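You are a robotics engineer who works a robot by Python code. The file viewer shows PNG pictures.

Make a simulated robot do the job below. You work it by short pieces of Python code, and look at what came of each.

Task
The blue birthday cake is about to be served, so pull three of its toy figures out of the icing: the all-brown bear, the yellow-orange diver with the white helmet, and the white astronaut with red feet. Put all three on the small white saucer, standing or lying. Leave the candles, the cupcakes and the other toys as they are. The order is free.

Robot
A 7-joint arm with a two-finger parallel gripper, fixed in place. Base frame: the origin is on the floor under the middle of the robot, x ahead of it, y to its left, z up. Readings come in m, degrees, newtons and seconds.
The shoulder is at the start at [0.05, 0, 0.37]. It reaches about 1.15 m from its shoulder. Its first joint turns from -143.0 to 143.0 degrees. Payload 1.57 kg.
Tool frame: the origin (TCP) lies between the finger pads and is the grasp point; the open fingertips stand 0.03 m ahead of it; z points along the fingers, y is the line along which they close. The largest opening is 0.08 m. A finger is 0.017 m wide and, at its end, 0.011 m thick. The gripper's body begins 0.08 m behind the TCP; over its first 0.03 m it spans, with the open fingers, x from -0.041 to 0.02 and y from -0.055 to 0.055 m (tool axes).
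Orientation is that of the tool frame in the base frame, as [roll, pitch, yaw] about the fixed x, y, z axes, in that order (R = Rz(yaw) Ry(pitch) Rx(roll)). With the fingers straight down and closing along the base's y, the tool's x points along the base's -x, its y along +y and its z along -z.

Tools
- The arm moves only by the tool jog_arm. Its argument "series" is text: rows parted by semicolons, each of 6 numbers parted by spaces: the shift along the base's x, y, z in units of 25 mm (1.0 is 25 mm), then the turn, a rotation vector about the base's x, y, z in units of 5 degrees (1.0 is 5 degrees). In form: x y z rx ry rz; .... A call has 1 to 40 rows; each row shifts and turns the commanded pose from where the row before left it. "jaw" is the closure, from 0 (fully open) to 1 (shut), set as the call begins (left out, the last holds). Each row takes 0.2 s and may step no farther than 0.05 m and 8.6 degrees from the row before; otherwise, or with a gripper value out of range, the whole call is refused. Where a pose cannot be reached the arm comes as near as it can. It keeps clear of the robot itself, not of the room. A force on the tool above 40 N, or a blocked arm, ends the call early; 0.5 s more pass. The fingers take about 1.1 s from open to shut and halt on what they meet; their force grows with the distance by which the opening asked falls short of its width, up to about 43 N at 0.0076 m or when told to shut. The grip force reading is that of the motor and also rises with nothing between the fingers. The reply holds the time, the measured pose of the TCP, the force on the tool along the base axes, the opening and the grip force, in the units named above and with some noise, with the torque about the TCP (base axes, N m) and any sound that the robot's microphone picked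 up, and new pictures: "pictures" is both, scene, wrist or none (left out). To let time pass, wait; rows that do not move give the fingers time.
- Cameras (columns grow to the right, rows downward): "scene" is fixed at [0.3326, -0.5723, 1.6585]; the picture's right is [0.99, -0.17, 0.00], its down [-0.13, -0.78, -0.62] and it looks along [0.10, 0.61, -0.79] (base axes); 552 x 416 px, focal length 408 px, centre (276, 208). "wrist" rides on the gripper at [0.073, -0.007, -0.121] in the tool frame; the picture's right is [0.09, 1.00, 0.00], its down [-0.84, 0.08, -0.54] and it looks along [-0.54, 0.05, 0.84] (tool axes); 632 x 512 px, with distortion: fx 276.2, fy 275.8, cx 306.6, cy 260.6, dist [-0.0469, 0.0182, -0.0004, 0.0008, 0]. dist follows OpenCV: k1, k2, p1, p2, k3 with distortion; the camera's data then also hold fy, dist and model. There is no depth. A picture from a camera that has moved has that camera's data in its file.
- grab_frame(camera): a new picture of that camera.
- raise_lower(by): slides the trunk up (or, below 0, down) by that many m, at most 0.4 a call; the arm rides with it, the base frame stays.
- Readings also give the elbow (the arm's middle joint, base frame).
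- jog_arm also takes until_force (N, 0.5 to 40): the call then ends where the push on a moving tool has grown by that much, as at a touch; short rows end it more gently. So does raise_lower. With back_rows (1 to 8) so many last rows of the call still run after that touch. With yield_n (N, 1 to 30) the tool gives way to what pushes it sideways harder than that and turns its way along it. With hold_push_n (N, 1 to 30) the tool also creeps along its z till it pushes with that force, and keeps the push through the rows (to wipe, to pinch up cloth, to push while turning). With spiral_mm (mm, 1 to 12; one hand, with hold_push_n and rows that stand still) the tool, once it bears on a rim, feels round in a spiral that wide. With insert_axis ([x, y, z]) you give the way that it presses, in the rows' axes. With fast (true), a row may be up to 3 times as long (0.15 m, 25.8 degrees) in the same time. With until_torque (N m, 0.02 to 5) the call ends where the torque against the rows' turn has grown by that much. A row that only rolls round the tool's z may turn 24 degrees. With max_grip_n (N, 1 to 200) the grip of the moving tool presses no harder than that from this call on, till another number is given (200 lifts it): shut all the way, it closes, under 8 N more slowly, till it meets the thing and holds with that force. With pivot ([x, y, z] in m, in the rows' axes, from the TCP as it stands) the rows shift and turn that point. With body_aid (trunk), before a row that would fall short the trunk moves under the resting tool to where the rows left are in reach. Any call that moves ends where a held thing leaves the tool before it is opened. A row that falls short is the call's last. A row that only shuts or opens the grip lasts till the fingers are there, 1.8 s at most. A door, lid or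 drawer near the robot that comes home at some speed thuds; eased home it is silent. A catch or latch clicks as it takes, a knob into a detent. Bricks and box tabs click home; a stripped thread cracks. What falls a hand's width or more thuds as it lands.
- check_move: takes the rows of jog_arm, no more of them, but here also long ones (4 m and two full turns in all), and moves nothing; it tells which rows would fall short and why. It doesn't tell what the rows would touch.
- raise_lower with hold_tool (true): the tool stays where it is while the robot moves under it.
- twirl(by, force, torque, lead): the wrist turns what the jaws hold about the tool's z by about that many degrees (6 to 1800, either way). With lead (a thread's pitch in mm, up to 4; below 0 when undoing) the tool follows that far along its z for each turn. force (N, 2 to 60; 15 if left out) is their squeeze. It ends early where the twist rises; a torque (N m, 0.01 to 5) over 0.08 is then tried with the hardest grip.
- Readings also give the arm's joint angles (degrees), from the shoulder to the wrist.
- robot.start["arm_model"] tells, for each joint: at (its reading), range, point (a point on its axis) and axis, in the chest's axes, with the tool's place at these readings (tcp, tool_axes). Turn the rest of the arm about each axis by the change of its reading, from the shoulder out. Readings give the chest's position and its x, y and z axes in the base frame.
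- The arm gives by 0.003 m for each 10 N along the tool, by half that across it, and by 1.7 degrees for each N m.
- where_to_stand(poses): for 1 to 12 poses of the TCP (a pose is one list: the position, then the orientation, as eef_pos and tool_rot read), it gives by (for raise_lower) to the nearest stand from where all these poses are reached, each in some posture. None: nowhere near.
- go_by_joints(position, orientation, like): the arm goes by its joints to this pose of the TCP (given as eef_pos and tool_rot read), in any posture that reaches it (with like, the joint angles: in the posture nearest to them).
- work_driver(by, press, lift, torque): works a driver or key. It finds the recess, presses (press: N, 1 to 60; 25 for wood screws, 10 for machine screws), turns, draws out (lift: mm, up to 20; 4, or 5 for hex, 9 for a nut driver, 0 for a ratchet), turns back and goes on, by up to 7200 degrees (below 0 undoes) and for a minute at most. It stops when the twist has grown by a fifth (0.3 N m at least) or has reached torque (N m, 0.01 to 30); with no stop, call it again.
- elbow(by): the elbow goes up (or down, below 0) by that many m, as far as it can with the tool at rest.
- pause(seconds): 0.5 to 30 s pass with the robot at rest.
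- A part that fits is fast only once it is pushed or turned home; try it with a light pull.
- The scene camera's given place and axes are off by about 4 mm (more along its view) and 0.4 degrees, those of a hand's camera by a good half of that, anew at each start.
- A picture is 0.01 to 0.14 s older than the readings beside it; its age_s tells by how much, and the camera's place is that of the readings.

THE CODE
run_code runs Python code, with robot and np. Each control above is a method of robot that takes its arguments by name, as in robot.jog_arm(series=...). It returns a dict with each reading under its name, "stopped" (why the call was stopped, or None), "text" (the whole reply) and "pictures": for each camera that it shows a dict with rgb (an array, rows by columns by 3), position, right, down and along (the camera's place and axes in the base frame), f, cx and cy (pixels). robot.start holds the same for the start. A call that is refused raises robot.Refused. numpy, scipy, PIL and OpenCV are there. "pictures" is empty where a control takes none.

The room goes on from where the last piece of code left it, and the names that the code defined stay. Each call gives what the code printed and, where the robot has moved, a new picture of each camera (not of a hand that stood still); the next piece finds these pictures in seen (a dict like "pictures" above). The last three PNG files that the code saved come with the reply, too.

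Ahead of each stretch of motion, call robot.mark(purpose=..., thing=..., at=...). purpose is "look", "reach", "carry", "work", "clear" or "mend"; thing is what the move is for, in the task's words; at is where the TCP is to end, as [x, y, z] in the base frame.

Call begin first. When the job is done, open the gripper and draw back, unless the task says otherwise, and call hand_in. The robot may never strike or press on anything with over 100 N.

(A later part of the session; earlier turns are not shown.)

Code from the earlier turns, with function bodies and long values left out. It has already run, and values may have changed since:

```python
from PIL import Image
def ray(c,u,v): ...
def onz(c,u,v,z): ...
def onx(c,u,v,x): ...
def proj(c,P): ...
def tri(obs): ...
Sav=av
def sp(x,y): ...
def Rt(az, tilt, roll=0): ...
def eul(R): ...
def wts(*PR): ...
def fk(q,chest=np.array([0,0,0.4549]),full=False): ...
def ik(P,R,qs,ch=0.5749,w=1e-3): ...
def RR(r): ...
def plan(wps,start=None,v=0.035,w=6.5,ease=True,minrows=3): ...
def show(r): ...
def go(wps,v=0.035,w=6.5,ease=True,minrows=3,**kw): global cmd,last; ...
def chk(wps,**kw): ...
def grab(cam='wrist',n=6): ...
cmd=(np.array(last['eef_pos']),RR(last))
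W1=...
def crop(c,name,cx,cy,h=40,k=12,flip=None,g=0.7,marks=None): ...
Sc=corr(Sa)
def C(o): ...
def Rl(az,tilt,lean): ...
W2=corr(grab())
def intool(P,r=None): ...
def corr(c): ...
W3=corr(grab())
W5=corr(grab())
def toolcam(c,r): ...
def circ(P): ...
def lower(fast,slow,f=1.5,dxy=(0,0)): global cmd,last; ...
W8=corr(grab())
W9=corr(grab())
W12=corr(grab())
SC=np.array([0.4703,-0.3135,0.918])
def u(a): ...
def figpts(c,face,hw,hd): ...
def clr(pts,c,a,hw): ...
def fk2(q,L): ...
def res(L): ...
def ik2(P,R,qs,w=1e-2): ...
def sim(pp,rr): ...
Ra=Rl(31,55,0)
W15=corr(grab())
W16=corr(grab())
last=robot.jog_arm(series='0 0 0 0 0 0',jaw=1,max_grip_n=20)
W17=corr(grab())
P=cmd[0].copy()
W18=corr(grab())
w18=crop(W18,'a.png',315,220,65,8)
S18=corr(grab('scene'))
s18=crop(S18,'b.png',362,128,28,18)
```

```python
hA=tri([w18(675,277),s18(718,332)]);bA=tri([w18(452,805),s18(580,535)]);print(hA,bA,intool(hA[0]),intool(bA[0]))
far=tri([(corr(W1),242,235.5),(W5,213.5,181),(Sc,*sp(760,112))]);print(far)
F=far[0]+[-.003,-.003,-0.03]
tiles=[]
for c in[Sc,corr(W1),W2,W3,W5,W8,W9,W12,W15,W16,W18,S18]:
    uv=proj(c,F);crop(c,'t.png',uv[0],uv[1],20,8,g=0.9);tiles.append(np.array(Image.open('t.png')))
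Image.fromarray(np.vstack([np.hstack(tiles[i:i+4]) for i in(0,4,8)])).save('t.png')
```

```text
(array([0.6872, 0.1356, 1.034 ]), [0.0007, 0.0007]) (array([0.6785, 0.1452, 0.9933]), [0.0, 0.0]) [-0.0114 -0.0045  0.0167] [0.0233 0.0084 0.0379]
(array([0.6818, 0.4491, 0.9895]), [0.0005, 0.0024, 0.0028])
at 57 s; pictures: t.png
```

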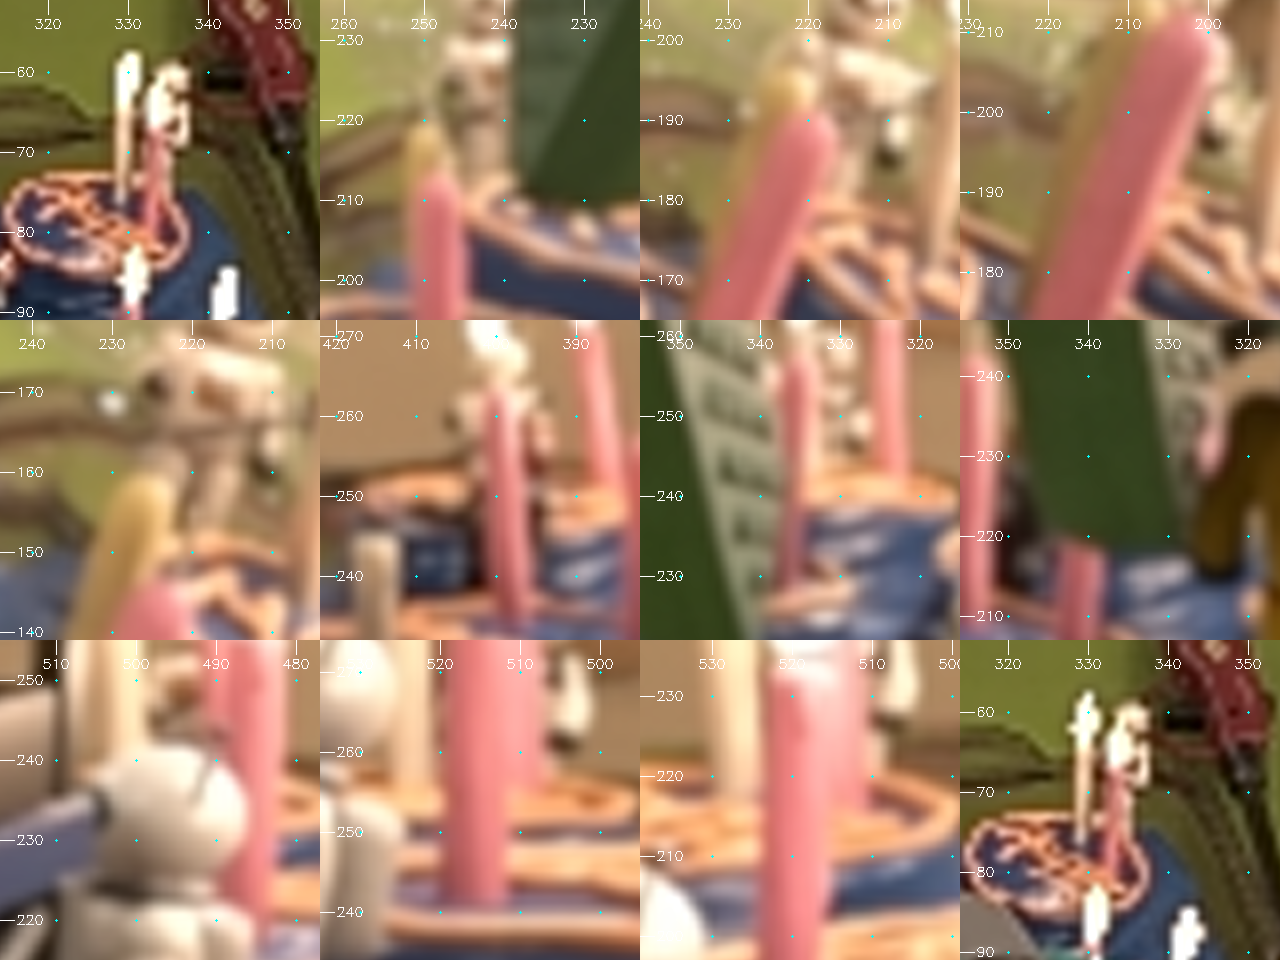

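```python
s19=crop(S18,'a.png',327,333,25,20,marks=[[0.4835,-0.3225,0.922],[0.4835,-0.3225,0.963],[0.473,-0.2955,0.922],[0.473,-0.2955,0.966]])
def figs(c,face):
    c=np.array(c);f=u(face);l=u(face+90);S=[(*c,0.965,.0066)]
    for z in(0.928,0.935,0.942,0.948,0.954):
        for s_ in(-1,1): S.append((*(c+s_*.003*l),z,.0048))
    for t in np.linspace(0,1,5):
        for s_ in(-1,1): S.append((*(c+s_*(.0072+.0025*t)*l+.004*t*f),0.956-.014*t,.0027))
    S.append((*(c-.006*f),0.95,.003))
    return np.array(S)
SP=np.r_[figs([0.4835,-0.3220],-123),figs([0.473,-0.2955],-55)]
def fpts(op):
    return np.array([[x,s_*(op/2+y*(0.011 if z>0.012 else 0.017)),z] for x in np.linspace(-.0085,.0085,6) for y in(0,.33,.67,1) for s_ in(-1,1) for z in np.arange(-.03,.0301,.003)])
def cl3(T,R,op):
    Pp=T+R.apply(fpts(op));return (np.linalg.norm(Pp[:,None]-SP[None,:,:3],axis=2)-SP[None,:,3]).min()
base_a=np.array([0.0240,0.0082,0.0372]);head_a=np.array([-0.0098,-0.0058,0.0162])
ax=(base_a-head_a)/np.linalg.norm(base_a-head_a);print(Rl(0,58,-19).apply(ax))
for az in(-10,0,10,20,30):
    R=Rl(az,58,-19);o=[]
    for th in range(180,240,10):
        T=SC+np.r_[0.0192*u(th),0.004]-R.apply(base_a);o.append((th,float(round(cl3(T,R,0.029),4))))
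    print(az,o,T,'cam',T+R.apply([.073,-.007,-.121]),'body',(T+R.apply([[.02,.055,-.08],[.02,.055,-.11]]))[:,2])
```

```text
[-0.0024  0.6209 -0.7839]
-10 [(180, 0.0066), (190, 0.0084), (200, 0.0096), (210, 0.009), (220, 0.0078), (230, 0.0066)] [ 0.4358 -0.3454  0.9572] cam [ 0.2954 -0.3281  0.957 ] body [0.9992 1.0142]
0 [(180, 0.0063), (190, 0.0084), (200, 0.0101), (210, 0.0096), (220, 0.0082), (230, 0.0067)] [ 0.4391 -0.349   0.9572] cam [ 0.2978 -0.3563  0.957 ] body [0.9992 1.0142]
10 [(180, 0.0059), (190, 0.0083), (200, 0.01), (210, 0.0097), (220, 0.0086), (230, 0.0072)] [ 0.443  -0.352   0.9572] cam [ 0.3051 -0.3837  0.957 ] body [0.9992 1.0142]
20 [(180, 0.0062), (190, 0.008), (200, 0.0095), (210, 0.0089), (220, 0.0085), (230, 0.0075)] [ 0.4474 -0.3542  0.9572] cam [ 0.3171 -0.4094  0.957 ] body [0.9992 1.0142]
30 [(180, 0.0071), (190, 0.0085), (200, 0.0096), (210, 0.0085), (220, 0.0078), (230, 0.0073)] [ 0.4521 -0.3556  0.9572] cam [ 0.3334 -0.4326  0.957 ] body [0.9992 1.0142]
at 57 s; pictures: a.png
```

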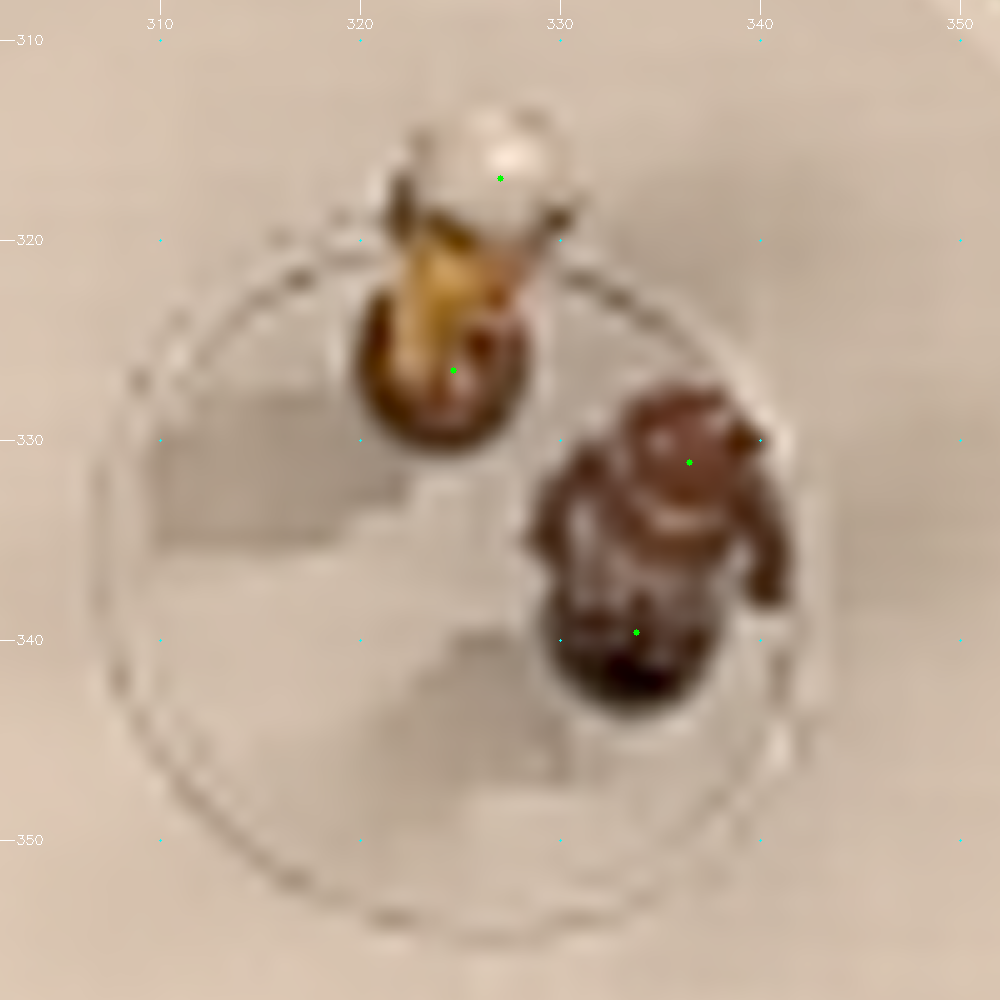

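```python
print(Rl(0,58,19).apply(ax))
for az in(-30,-20,-10,0,10,20,30):
    R=Rl(az,58,19);o=[]
    for th in range(190,260,10):
        T=SC+np.r_[0.0192*u(th),0.004]-R.apply(base_a);o.append((th,float(round(cl3(T,R,0.030),4))))
    print(az,o,T,'cam',T+R.apply([.073,-.007,-.121]),'body',(T+R.apply([[.02,.055,-.08],[.0085,.026,.03]]))[:,2],ik2(T,R,[-35,-8,22,15,-88,32,0]))
```

```text
[-0.0024  0.0067 -1.    ]
-30 [(190, -0.0029), (200, -0.0028), (210, -0.002), (220, -0.0021), (230, -0.002), (240, -0.004), (250, -0.0037)] [ 0.4501 -0.3175  0.9626] cam [ 0.3248 -0.252   0.9669] body [0.9687 0.9322] (array([ -14.9,  -10.5,   27.7,   23.9, -102.9,   27.6,   29.1]), 0.0)
-20 [(190, -0.0031), (200, -0.0038), (210, -0.0024), (220, -0.0008), (230, -0.002), (240, -0.002), (250, -0.0029)] [ 0.4478 -0.3201  0.9626] cam [ 0.3131 -0.2773  0.9669] body [0.9687 0.9322] (array([ -14. ,  -12. ,   31.2,   23.1, -101.8,   26.4,   16.3]), 0.0)
-10 [(190, -0.0006), (200, -0.0018), (210, -0.0021), (220, -0.0013), (230, -0.0021), (240, -0.0016), (250, -0.0011)] [ 0.4461 -0.3231  0.9626] cam [ 0.3059 -0.3043  0.9669] body [0.9687 0.9322] (array([ -16.5,  -13.8,   34.1,   21.6, -100.3,   26.3,    2.4]), 0.0)
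0 [(190, 0.0024), (200, 0.0014), (210, 0.0), (220, -0.0008), (230, -0.0005), (240, -0.0022), (250, -0.0011)] [ 0.4449 -0.3263  0.9626] cam [ 0.3036 -0.3321  0.9669] body [0.9687 0.9322] (array([-22.8, -15.8,  35.5,  19.7, -98.8,  27.2, -10.8]), 0.0)
10 [(190, 0.0058), (200, 0.0042), (210, 0.0035), (220, 0.0021), (230, 0.0002), (240, -0.001), (250, -0.0012)] [ 0.4443 -0.3296  0.9626] cam [ 0.3061 -0.3599  0.9669] body [0.9687 0.9322] (array([-28.1, -16.8,  34.7,  17.4, -92.6,  27.8, -24.3]), 0.0)
20 [(190, 0.0092), (200, 0.0076), (210, 0.0063), (220, 0.0055), (230, 0.004), (240, 0.0019), (250, -0.0002)] [ 0.4442 -0.333   0.9626] cam [ 0.3135 -0.3869  0.9669] body [0.9687 0.9322] (array([-38.8, -18.7,  32.3,  15.3, -90.4,  29.9, -34.7]), 0.0)
30 [(190, 0.0078), (200, 0.0088), (210, 0.0094), (220, 0.0083), (230, 0.0074), (240, 0.0058), (250, 0.0037)] [ 0.4448 -0.3364  0.9626] cam [ 0.3254 -0.4121  0.9669] body [0.9687 0.9322] (array([-44.8, -18.3,  29.4,  12.2, -82.1,  31.4, -47.9]), 0.0)
at 57 s; pictures: none, as the robot has not moved
```

```python
Rr=Rl(17,58,19)
Tr=SC+np.r_[0.019*u(191),0.004]-Rr.apply(base_a);print(Tr,cl3(Tr,Rr,.03))
wp=[([0.585,0.0,1.045],Rl(26,56,6)),([0.432,-0.255,1.02],Rl(18,58,17)),(Tr+[-.010,-.002,.024],Rr)]
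pp,rr=chk(wp,v=0.03)
sim(pp,rr)
def clfig(T,R):
    Pp=T+R.apply(np.linspace(head_a,base_a,6));return (np.linalg.norm(Pp[:,None]-SP[None,:,:3],axis=2)-SP[None,:,3]).min()-0.009
print([(round(float(cl3(p,r,.022)),3),round(float(clfig(p,r)),3),(p+r.apply(base_a)).round(3).tolist()) for p,r in zip(pp[-8:],rr[-8:])])
chk(wp+[(Tr,Rr),(Tr+[-.04,-.01,.04],Rr)],v=0.03);
```

```text
[ 0.4321 -0.3176  0.9626] 0.00790527475270724
20 rows every row is in reach
[0.6669 0.1282 1.0357] [-77.2   0.8  22.7   2.8 -54.7  27.2 -19.2] 0.0 elbow [ 0.284 -0.014  1.057] clear 0.151
[0.6617 0.1202 1.0368] [-75.5  -0.2  22.6   4.2 -56.1  26.8 -17. ] 0.0 elbow [ 0.279 -0.031  1.058] clear 0.156
[0.6506 0.1032 1.0388] [-72.4  -1.6  22.3   6.3 -58.2  26.3 -13.9] 0.0 elbow [ 0.268 -0.056  1.061] clear 0.165
[0.6349 0.0788 1.0412] [-68.8  -3.1  22.1   8.4 -60.4  26.  -11. ] 0.0 elbow [ 0.253 -0.084  1.061] clear 0.176
[0.6193 0.0544 1.0432] [-65.8  -4.5  21.9  10.1 -62.2  26.   -9.1] 0.0 elbow [ 0.236 -0.11   1.061] clear 0.188
[0.6038 0.03   1.0444] [-63.1  -5.7  21.8  11.4 -63.8  26.   -7.8] 0.0 elbow [ 0.22  -0.132  1.06 ] clear 0.197
[0.5884 0.0054 1.045 ] [-60.6  -6.8  21.9  12.6 -65.4  26.2  -7. ] 0.0 elbow [ 0.205 -0.151  1.056] clear 0.205
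[ 0.5726 -0.0192  1.0449] [-58.5  -8.   22.   13.5 -66.8  26.4  -6.7] 0.0 elbow [ 0.188 -0.173  1.052] clear 0.214
[ 0.5557 -0.0438  1.0442] [-56.5  -9.1  22.1  14.4 -68.3  26.8  -6.7] 0.0 elbow [ 0.171 -0.19   1.048] clear 0.22
[ 0.5379 -0.0684  1.0431] [-54.7 -10.3  22.3  15.2 -69.8  27.2  -6.9] 0.0 elbow [ 0.153 -0.209  1.042] clear 0.219
[ 0.52   -0.093   1.0415] [-53.  -11.4  22.6  15.9 -71.3  27.6  -7.3] 0.0 elbow [ 0.137 -0.226  1.034] clear 0.217
[ 0.5022 -0.1177  1.0395] [-51.5 -12.6  22.9  16.5 -72.9  28.1  -8. ] 0.0 elbow [ 0.119 -0.243  1.026] clear 0.214
[ 0.4853 -0.1425  1.037 ] [-50.2 -13.7  23.3  17.  -74.6  28.7  -9.1] 0.0 elbow [ 0.103 -0.259  1.017] clear 0.21
[ 0.4696 -0.1673  1.034 ] [-49.  -14.7  23.6  17.3 -76.3  29.2 -10.4] 0.0 elbow [ 0.088 -0.273  1.008] clear 0.207
[ 0.4557 -0.1922  1.0306] [-48.  -15.7  24.1  17.5 -78.2  29.7 -12.1] 0.0 elbow [ 0.075 -0.287  0.997] clear 0.204
[ 0.4441 -0.2172  1.0267] [-47.2 -16.5  24.6  17.6 -80.3  30.2 -14.1] 0.0 elbow [ 0.065 -0.298  0.988] clear 0.2
[ 0.4352 -0.2424  1.0223] [-46.6 -17.3  25.1  17.5 -82.6  30.6 -16.5] 0.0 elbow [ 0.056 -0.309  0.977] clear 0.198
[ 0.4294 -0.2676  1.0163] [-46.2 -18.   25.8  17.3 -85.   30.9 -19.3] 0.0 elbow [ 0.051 -0.32   0.966] clear 0.193
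[ 0.4249 -0.2931  1.0031] [-45.1 -18.9  27.3  17.2 -88.5  31.2 -22.2] 0.0 elbow [ 0.048 -0.331  0.95 ] clear 0.181
[ 0.4228 -0.3111  0.9918] [-44.1 -19.6  28.6  17.2 -91.4  31.4 -24.4] 0.0 elbow [ 0.045 -0.339  0.937] clear 0.172
[ 0.4221 -0.3196  0.9866] [-43.7 -19.8  29.2  17.1 -92.7  31.4 -25.5] 0.0 elbow [ 0.045 -0.341  0.932] clear 0.167
[(0.113, 0.121, [0.487, -0.162, 0.993]), (0.09, 0.095, [0.474, -0.188, 0.99]), (0.068, 0.069, [0.462, -0.214, 0.986]), (0.047, 0.046, [0.454, -0.24, 0.982]), (0.033, 0.024, [0.449, -0.266, 0.976]), (0.025, 0.013, [0.444, -0.292, 0.962]), (0.022, 0.015, [0.442, -0.31, 0.951]), (0.021, 0.018, [0.442, -0.319, 0.946])]
23 rows every row is in reach
at 57 s; pictures: scene, wrist
```

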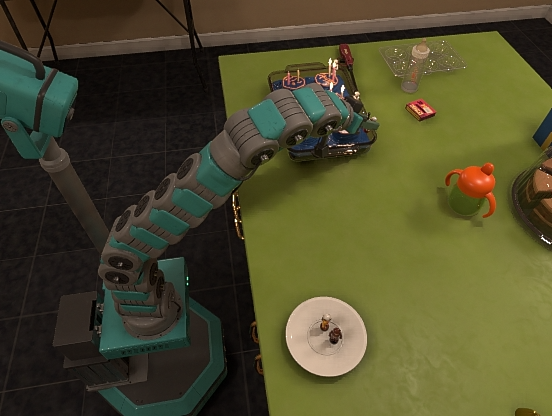

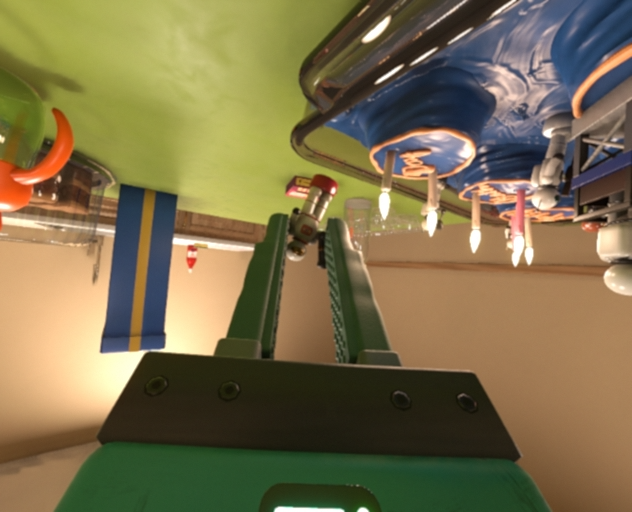

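```python
wp=[([0.585,0.0,1.045],Rl(26,56,6)),([0.428,-0.258,1.024],Rl(18,58,17)),(Tr+[-.010,-.002,.024],Rr)]
robot.mark(purpose='carry',thing='white astronaut with red feet',at=[float(a) for a in Tr])
go(wp,v=0.03)
W20=corr(grab());w20=crop(W20,'a.png',320,195,100,5)
S20=corr(grab('scene'));s20=crop(S20,'b.png',317,332,35,14)
```

```text
t: 62.3
eef_pos: [0.4223, -0.3186, 0.9863]
tool_rot: [-147.2, 53.3, -135.3]
force: [-0.2, 0.2, -0.3]
moment: [0.0, 0.03, 0.01]
width: 0.0218
gripper_force: 21.5
joint angles: [-42.3, -19.5, 29.4, 16.9, -91.3, 31.2, -26.2]
elbow: [0.0427, -0.3369, 0.9348]
joints allow a turn about the tool's z of: [260.0, -150.0]
trunk travel left (down, up): [-0.211, -0.001]
chest position: [-0.0004, -0.0014, 0.5754]
chest axes: [[1.0, 0.0, 0.0005], [0.0, 1.0, 0.0013], [-0.0005, -0.0013, 1.0]]
cmd [ 0.4221 -0.3196  0.9866] rot err [0.0867 0.0949 0.3519]
at 62 s; pictures: scene, wrist, a.png, b.png
```

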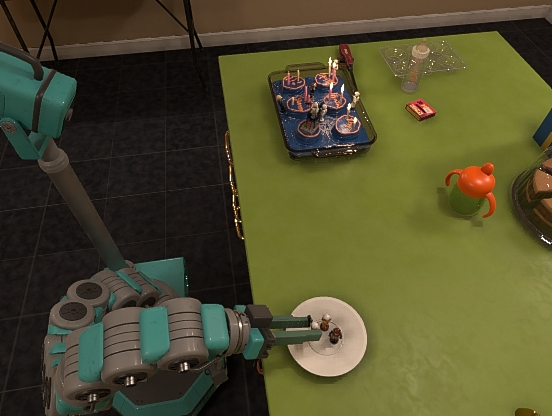

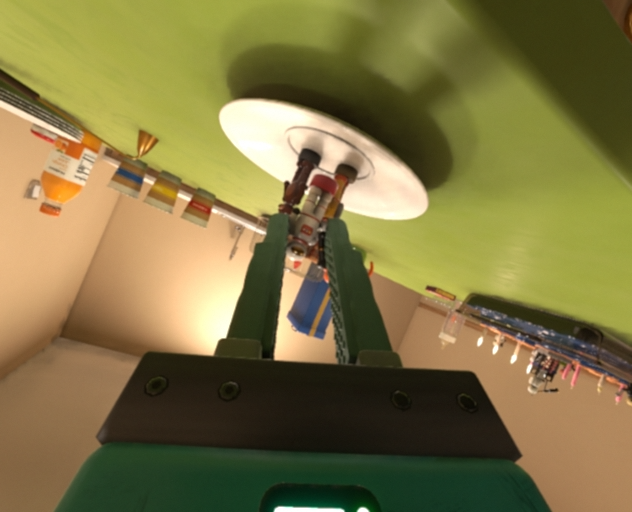

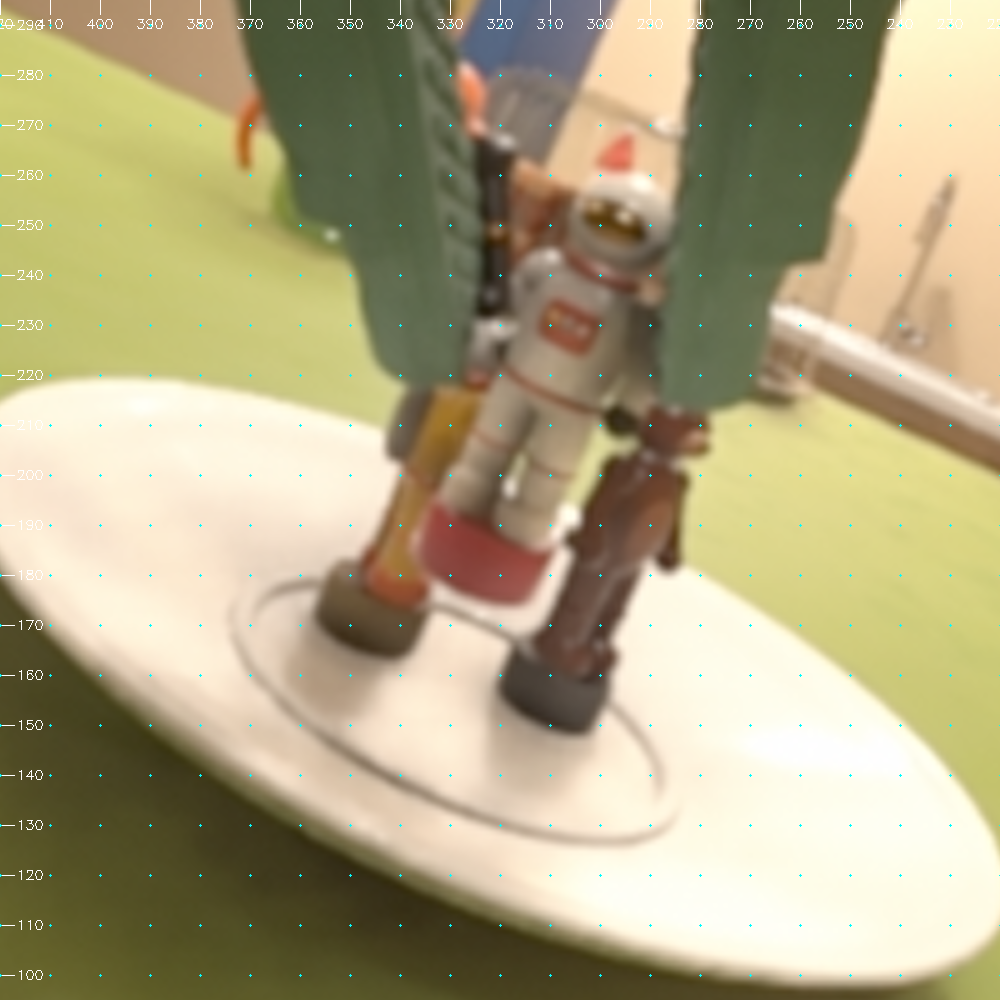

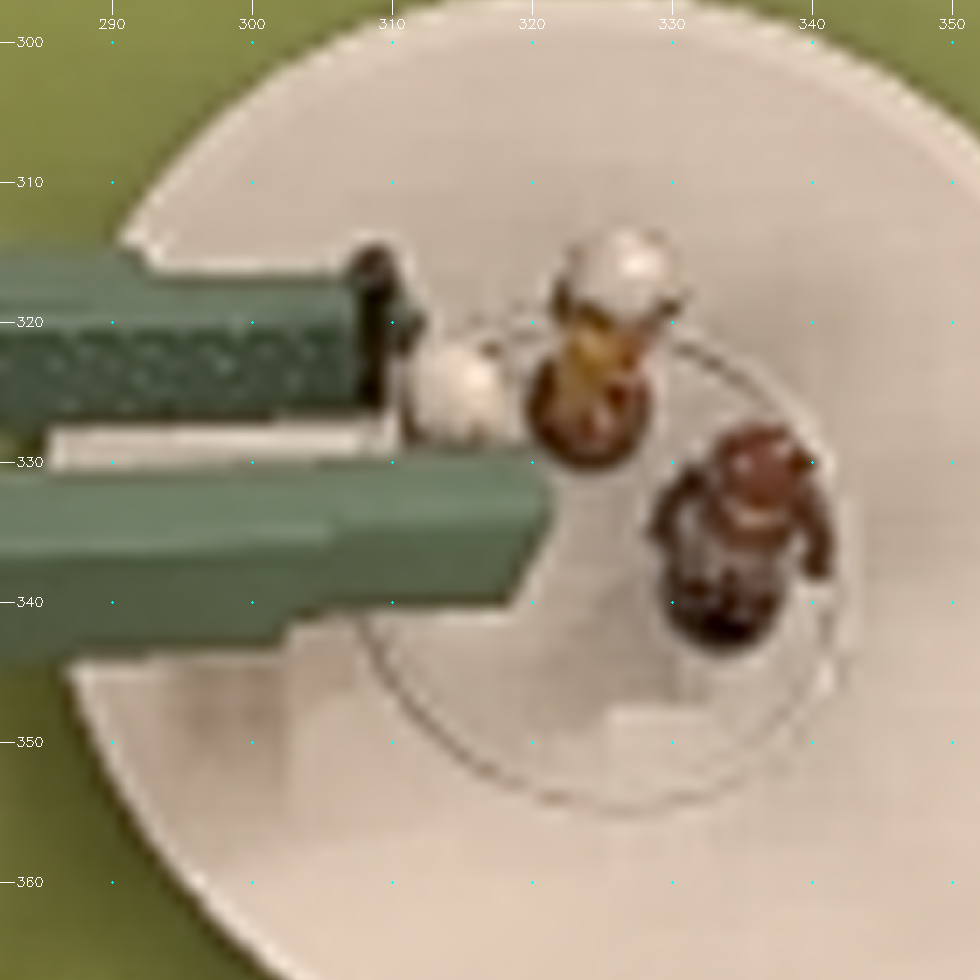

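```python
h=tri([w20(620,218),s20(458,393)]);print('head',h,intool(h[0]))
print('diver',tri([w20(372,607),s20(589,408)]),'bear',tri([w20(555,686),s20(722,590)]))
p,d=ray(*w20(483,551))
for t in(.163,.167,.171): print(p+d*t)
print(np.array(last['eef_pos'])+RR(last).apply(base_a))
tgt=SC[:2]+0.0185*u(191)
dxy=tgt-(h[0][:2]+(np.array(last['eef_pos'])+RR(last).apply(base_a))[:2])/2;print(tgt,dxy)
if np.linalg.norm(dxy-[.01,.002])<0.004:
    lower(0.0195,0.011,dxy=dxy)
    W21=corr(grab());w21=crop(W21,'a.png',320,205,80,6)
    S21=corr(grab('scene'));s21=crop(S21,'b.png',317,332,35,14)
```

```text
head (array([ 0.4445, -0.3162,  0.9879]), [0.0012, 0.0012]) [-0.0117 -0.0046  0.0185]
diver (array([ 0.4724, -0.2959,  0.9212]), [0.0015, 0.0015]) bear (array([ 0.4836, -0.3227,  0.9208]), [0.0016, 0.0016])
[ 0.4365 -0.3206  0.9466]
[ 0.4402 -0.3194  0.9455]
[ 0.4439 -0.3183  0.9444]
[ 0.4418 -0.318   0.9457]
[ 0.4521 -0.317 ] [0.009 0.   ]
t: 65.0
eef_pos: [0.4327, -0.3182, 0.9652]
tool_rot: [-147.3, 53.3, -135.3]
force: [-0.6, -0.3, 0.9]
moment: [-0.01, 0.04, 0.06]
width: 0.0218
gripper_force: 21.1
joint angles: [-38.4, -20.0, 33.3, 17.4, -95.5, 30.7, -26.7]
elbow: [0.0491, -0.3381, 0.9161]
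joints allow a turn about the tool's z of: [260.0, -150.0]
trunk travel left (down, up): [-0.21, 0.0]
chest position: [-0.0004, -0.0015, 0.5754]
chest axes: [[1.0, 0.0, 0.0005], [0.0, 1.0, 0.0013], [-0.0005, -0.0013, 1.0]]
stopped in row 11: the force on the tool changed by as much as was asked; the commanded pose now lies on the row's line, as far along as the tool got
at 65 s; pictures: scene, wrist, a.png, b.png
```

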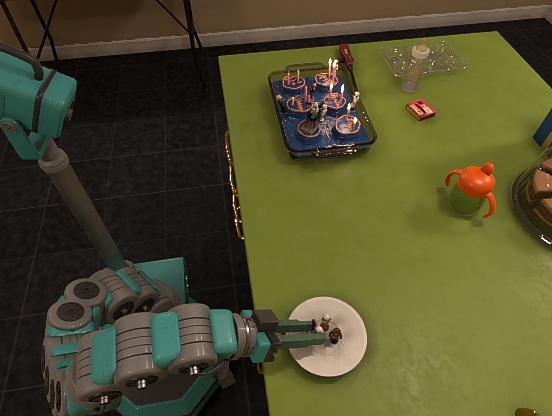

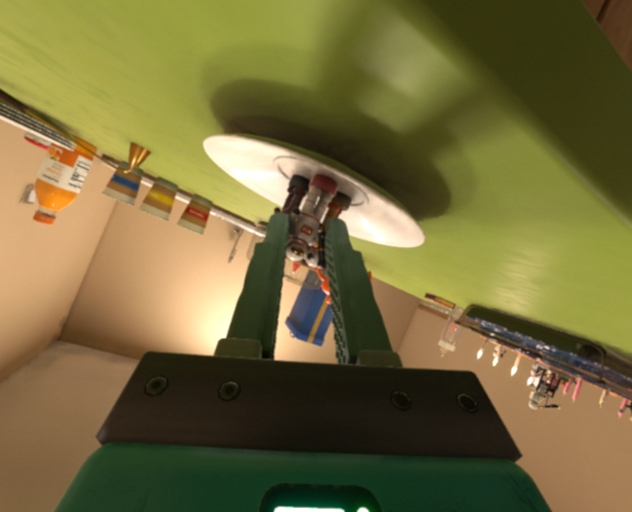

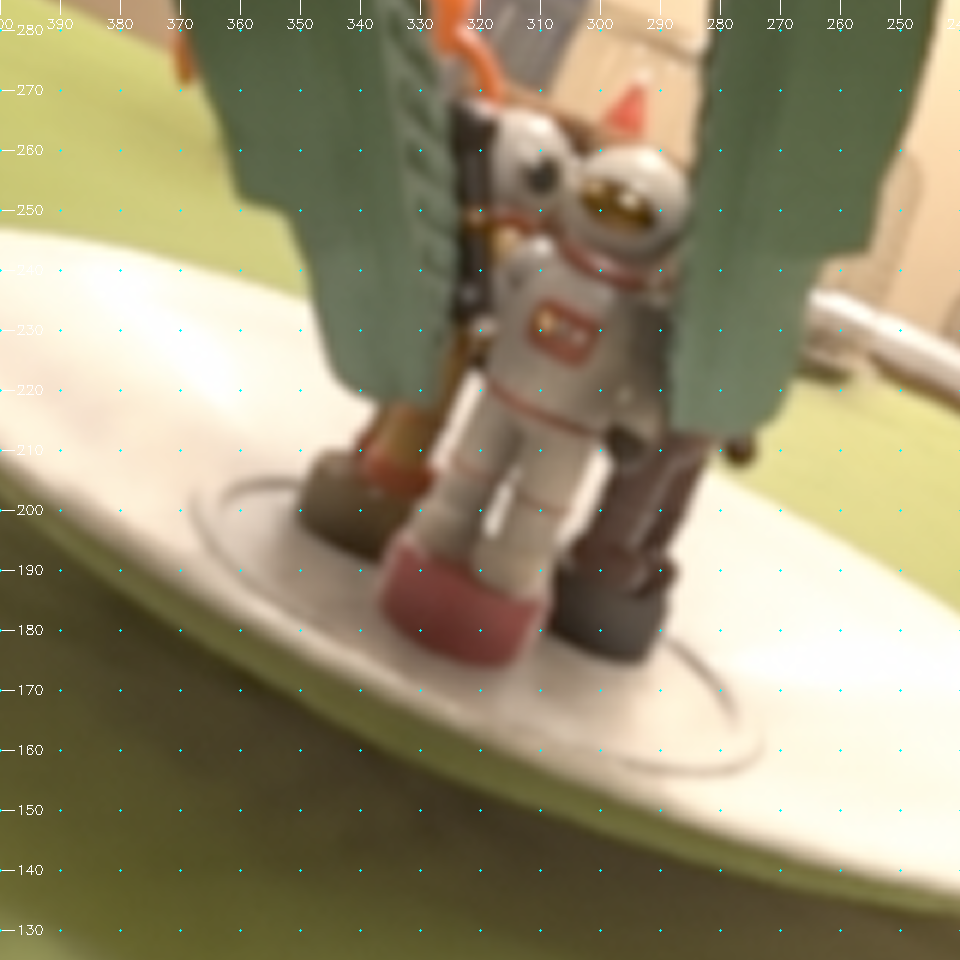

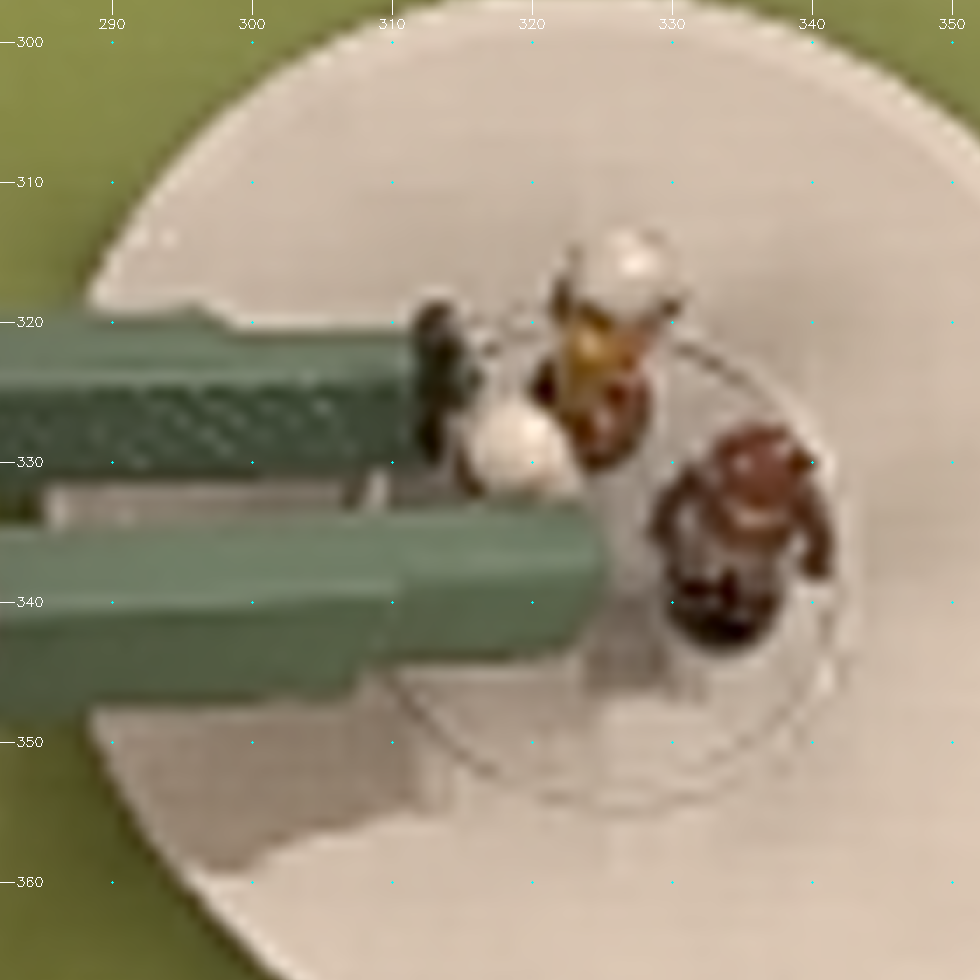

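```python
w22=crop(W21,'a.png',320,188,36,14,g=1.0)
h=tri([w21(625,203),s21(517,447)]);print('head',h)
print('diver head',tri([w21(527,160),s21(622,275)]))
def atxy(o,xy):
    p,d=ray(*o);t=((np.array(xy)-p[:2])@d[:2])/(d[:2]@d[:2]);return p+d*t,t
print('diver base',atxy(w21(362,510),[.4724,-.2959]),'bear base',atxy(w21(607,617),[.4836,-.3227]))
for x in(.450,.452,.455): print('astro',atxy(w21(462,610),[x,-.317]))
print(W20['position']-W21['position'])
```

```text
head (array([ 0.454 , -0.3151,  0.9648]), [0.0009, 0.0009])
diver head (array([ 0.4727, -0.2958,  0.9646]), [0.0015, 0.0015])
diver base (array([ 0.4724, -0.2959,  0.9199]), np.float64(0.1946468326441499)) bear base (array([ 0.484 , -0.3244,  0.9194]), np.float64(0.19740595391656482))
astro (array([ 0.4504, -0.3184,  0.922 ]), np.float64(0.16686198577680614))
astro (array([ 0.4522, -0.3178,  0.9215]), np.float64(0.16885063277393092))
astro (array([ 0.455 , -0.3169,  0.9206]), np.float64(0.17183360326961802))
[-0.0104 -0.0015  0.0229]
at 65 s; pictures: a.png
```

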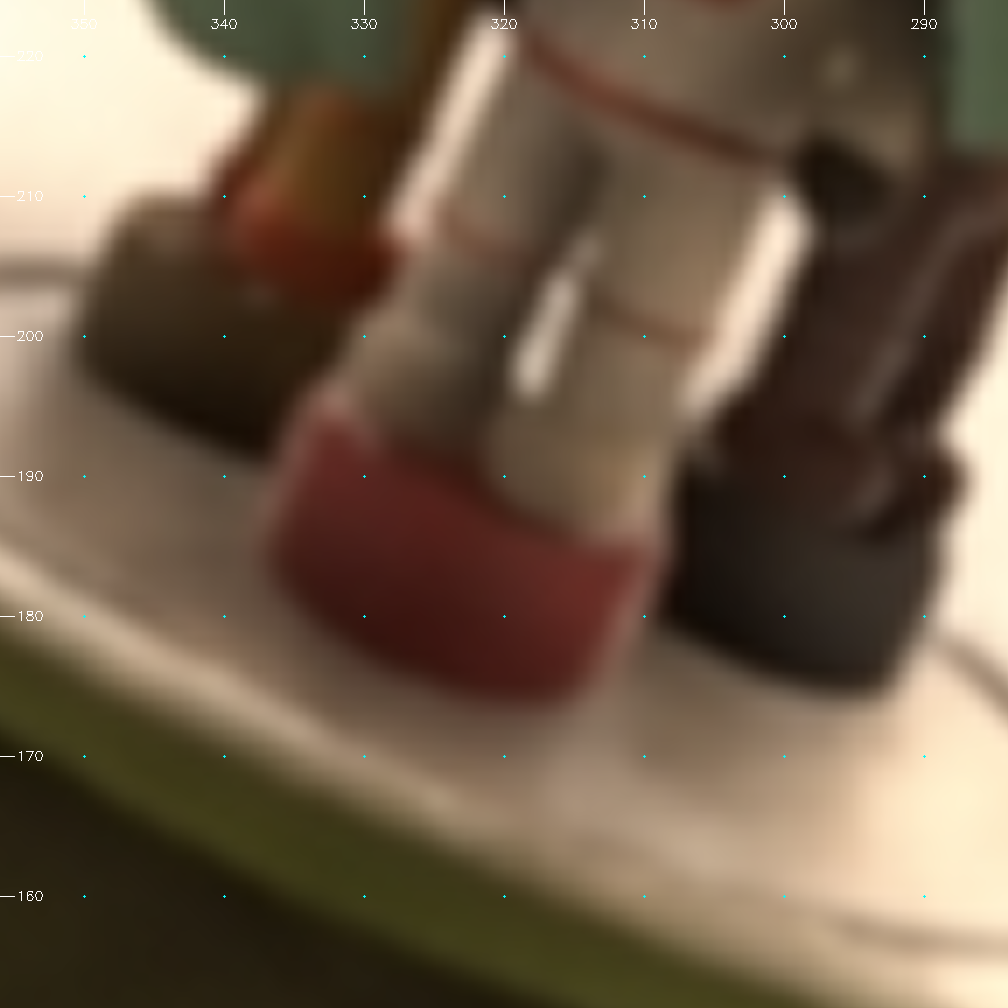

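```python
P=cmd[0].copy()
b1=P-Rr.apply([0,0,0.035])+[0,0,-0.002]
b2=np.array([0.345,-0.31,1.04])
print(cl3(P,Rr,.033))
chk([(b1,Rr),(b2,Rl(10,55,10))],v=0.02)
robot.mark(purpose='clear',thing='white astronaut with red feet',at=[float(a) for a in b2])
last=robot.jog_arm(series='0 0 0 0 0 0',jaw=1-0.033/0.08);print(last['width'])
go([(b1,Rr)],v=0.014)
go([(b2,Rl(10,55,10))],v=0.025,jaw=0)
W23=corr(grab());crop(W23,'a.png',*proj(W23,SC+[0,0,.02]),90,5)
S23=corr(grab('scene',10));crop(S23,'b.png',326,335,48,10)
pair=np.hstack([Sav[50:165,260:385],S23['rgb'][50:165,260:385]])
Image.fromarray(np.clip((pair/255)**.75*255,0,255).astype(np.uint8)).resize((1500,690),Image.LANCZOS).save('c.png')
```

```text
0.00754632030457729
8 rows every row is in reach
0.0325
t: 67.1
eef_pos: [0.4003, -0.3235, 0.9794]
tool_rot: [-147.3, 53.4, -135.5]
force: [0.6, 0.4, -0.8]
moment: [0.0, 0.03, 0.02]
width: 0.0325
gripper_force: 0.0
joint angles: [-36.2, -19.5, 30.8, 17.1, -88.5, 31.0, -28.1]
elbow: [0.0229, -0.3318, 0.9296]
joints allow a turn about the tool's z of: [260.0, -150.0]
trunk travel left (down, up): [-0.21, 0.0]
chest position: [-0.0014, -0.0005, 0.5737]
chest axes: [[1.0, 0.0, 0.0007], [0.0, 1.0, 0.0013], [-0.0007, -0.0013, 1.0]]
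cmd [ 0.4025 -0.3211  0.9807] rot err [0.1994 0.0651 0.2322]
t: 68.7
eef_pos: [0.3433, -0.308, 1.0388]
tool_rot: [-162.5, 53.8, -155.6]
force: [-0.2, -0.9, 0.1]
moment: [-0.01, 0.01, -0.02]
width: 0.0798
gripper_force: 0.0
joint angles: [-39.7, -16.6, 20.0, 15.0, -72.3, 33.5, -18.4]
elbow: [-0.0228, -0.3041, 1.0001]
joints allow a turn about the tool's z of: [220.0, -170.0]
trunk travel left (down, up): [-0.21, 0.0]
chest position: [-0.0015, -0.0004, 0.5737]
chest axes: [[1.0, 0.0, 0.0009], [0.0, 1.0, 0.0011], [-0.0009, -0.0011, 1.0]]
cmd [ 0.345 -0.31   1.04 ] rot err [-0.2119 -0.122   0.1397]
at 69 s; pictures: scene, wrist, a.png, b.png, c.png
```

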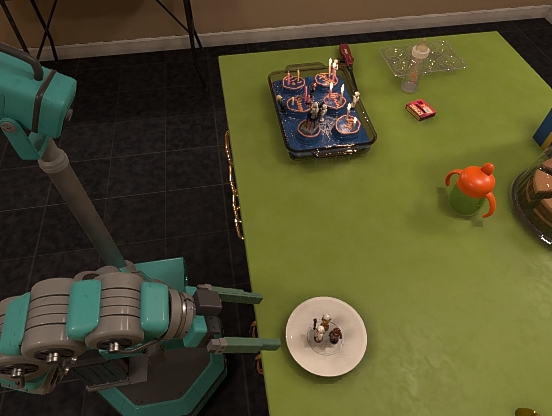

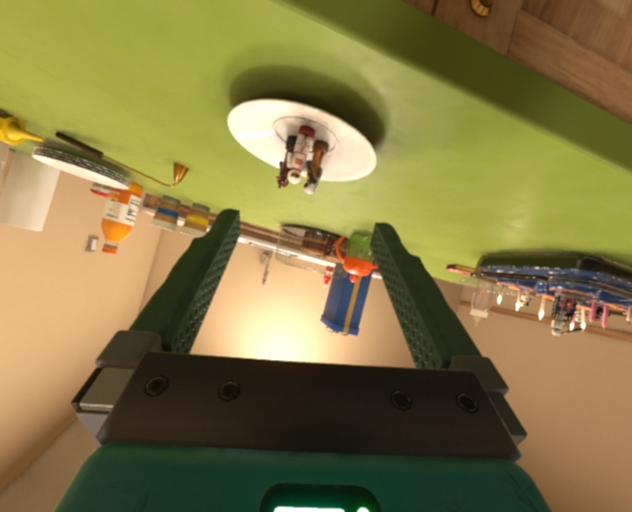

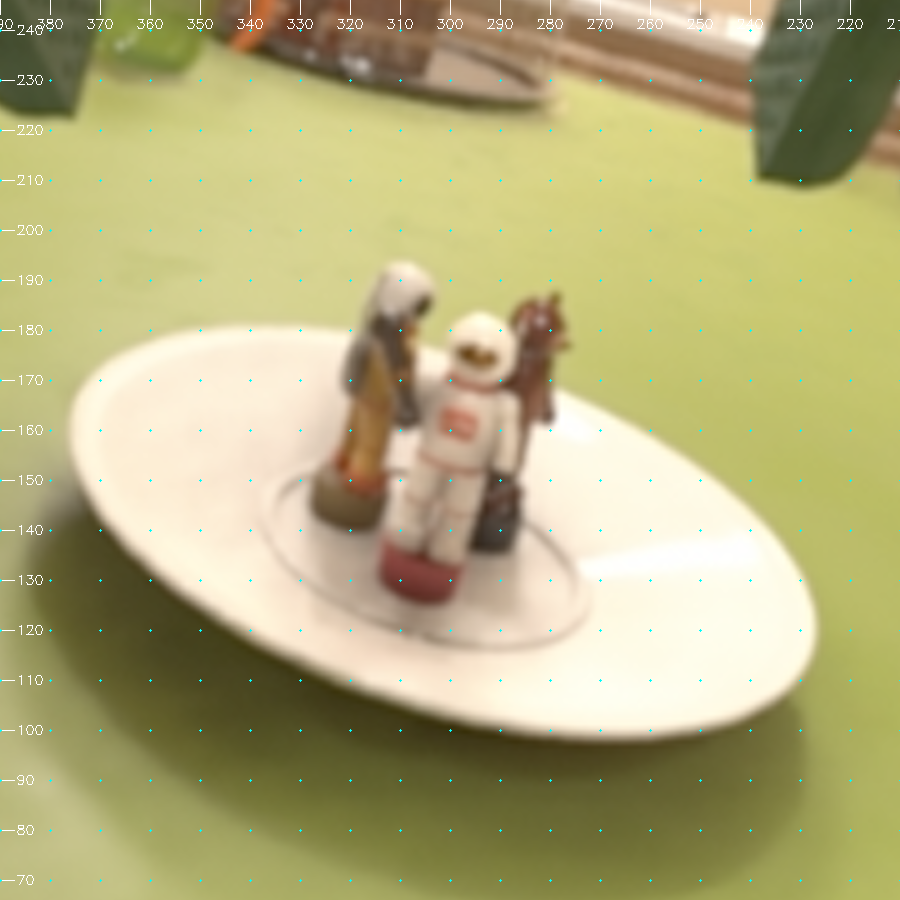

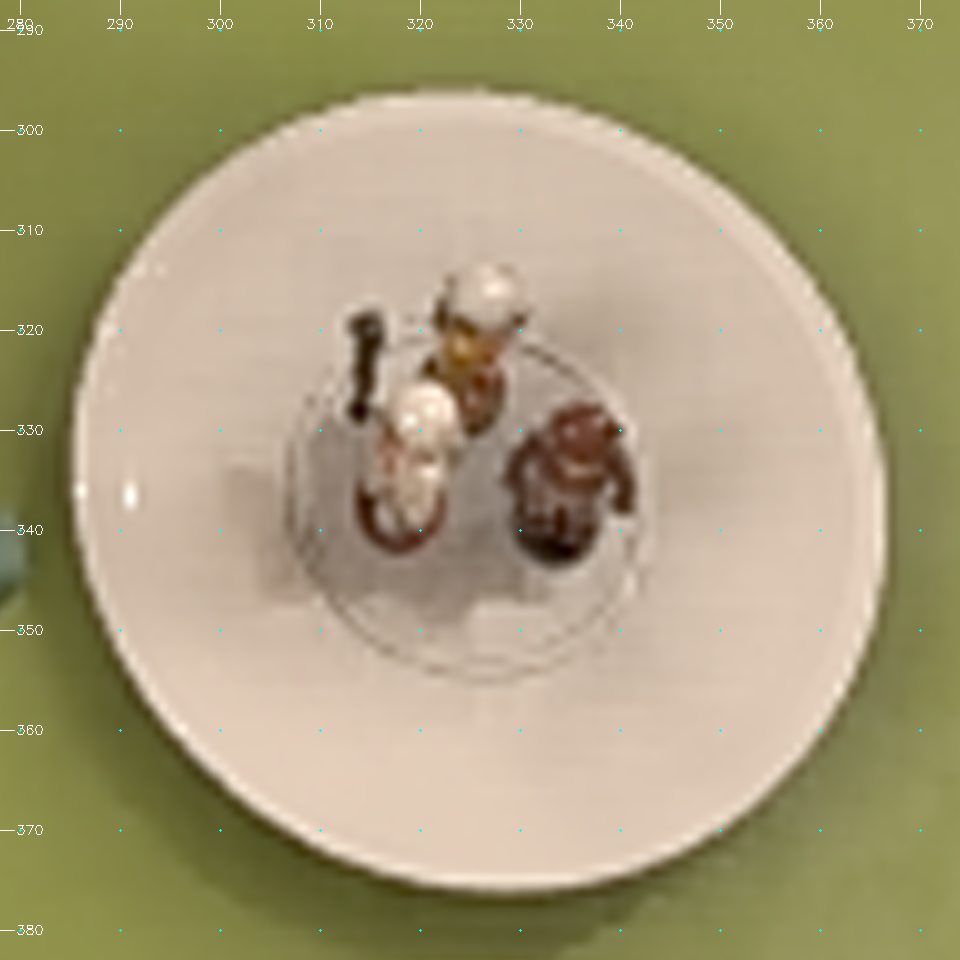

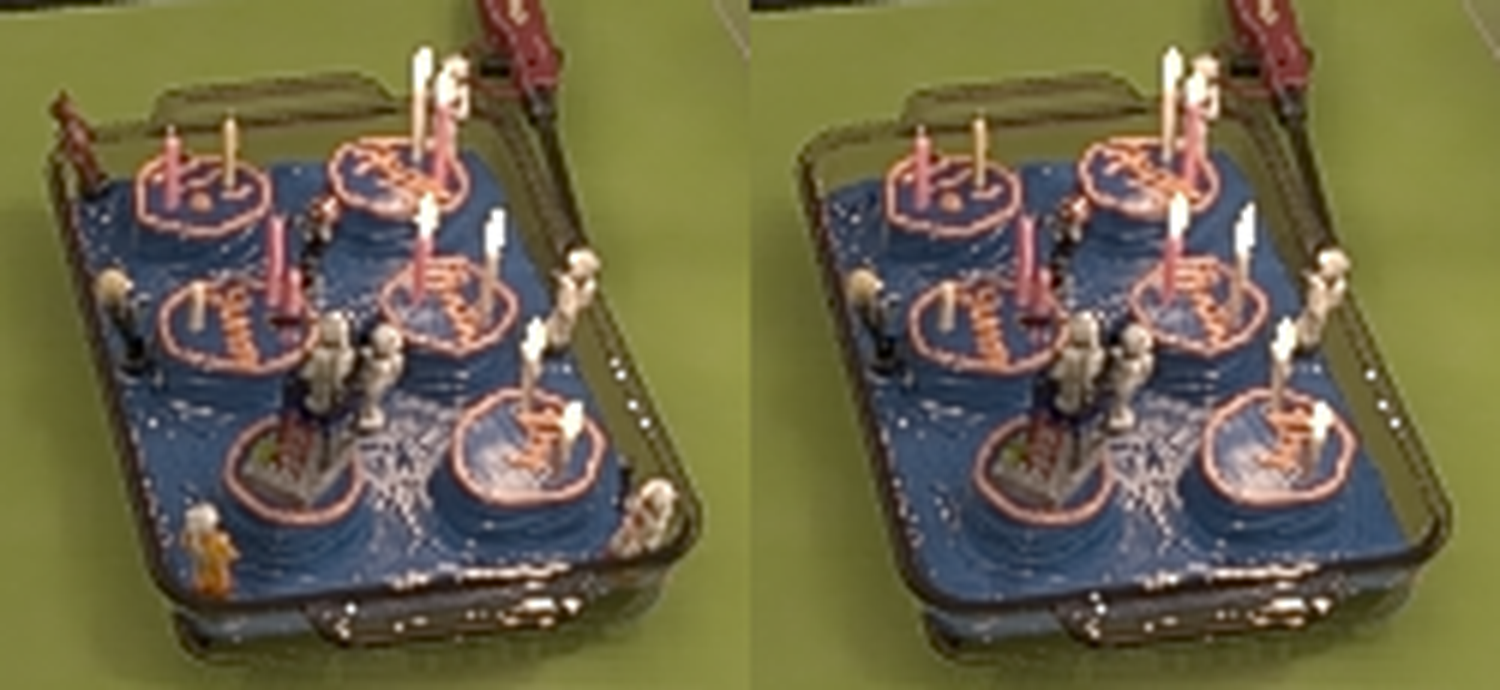

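Request:
hand_in()

```text
Handed in.
```

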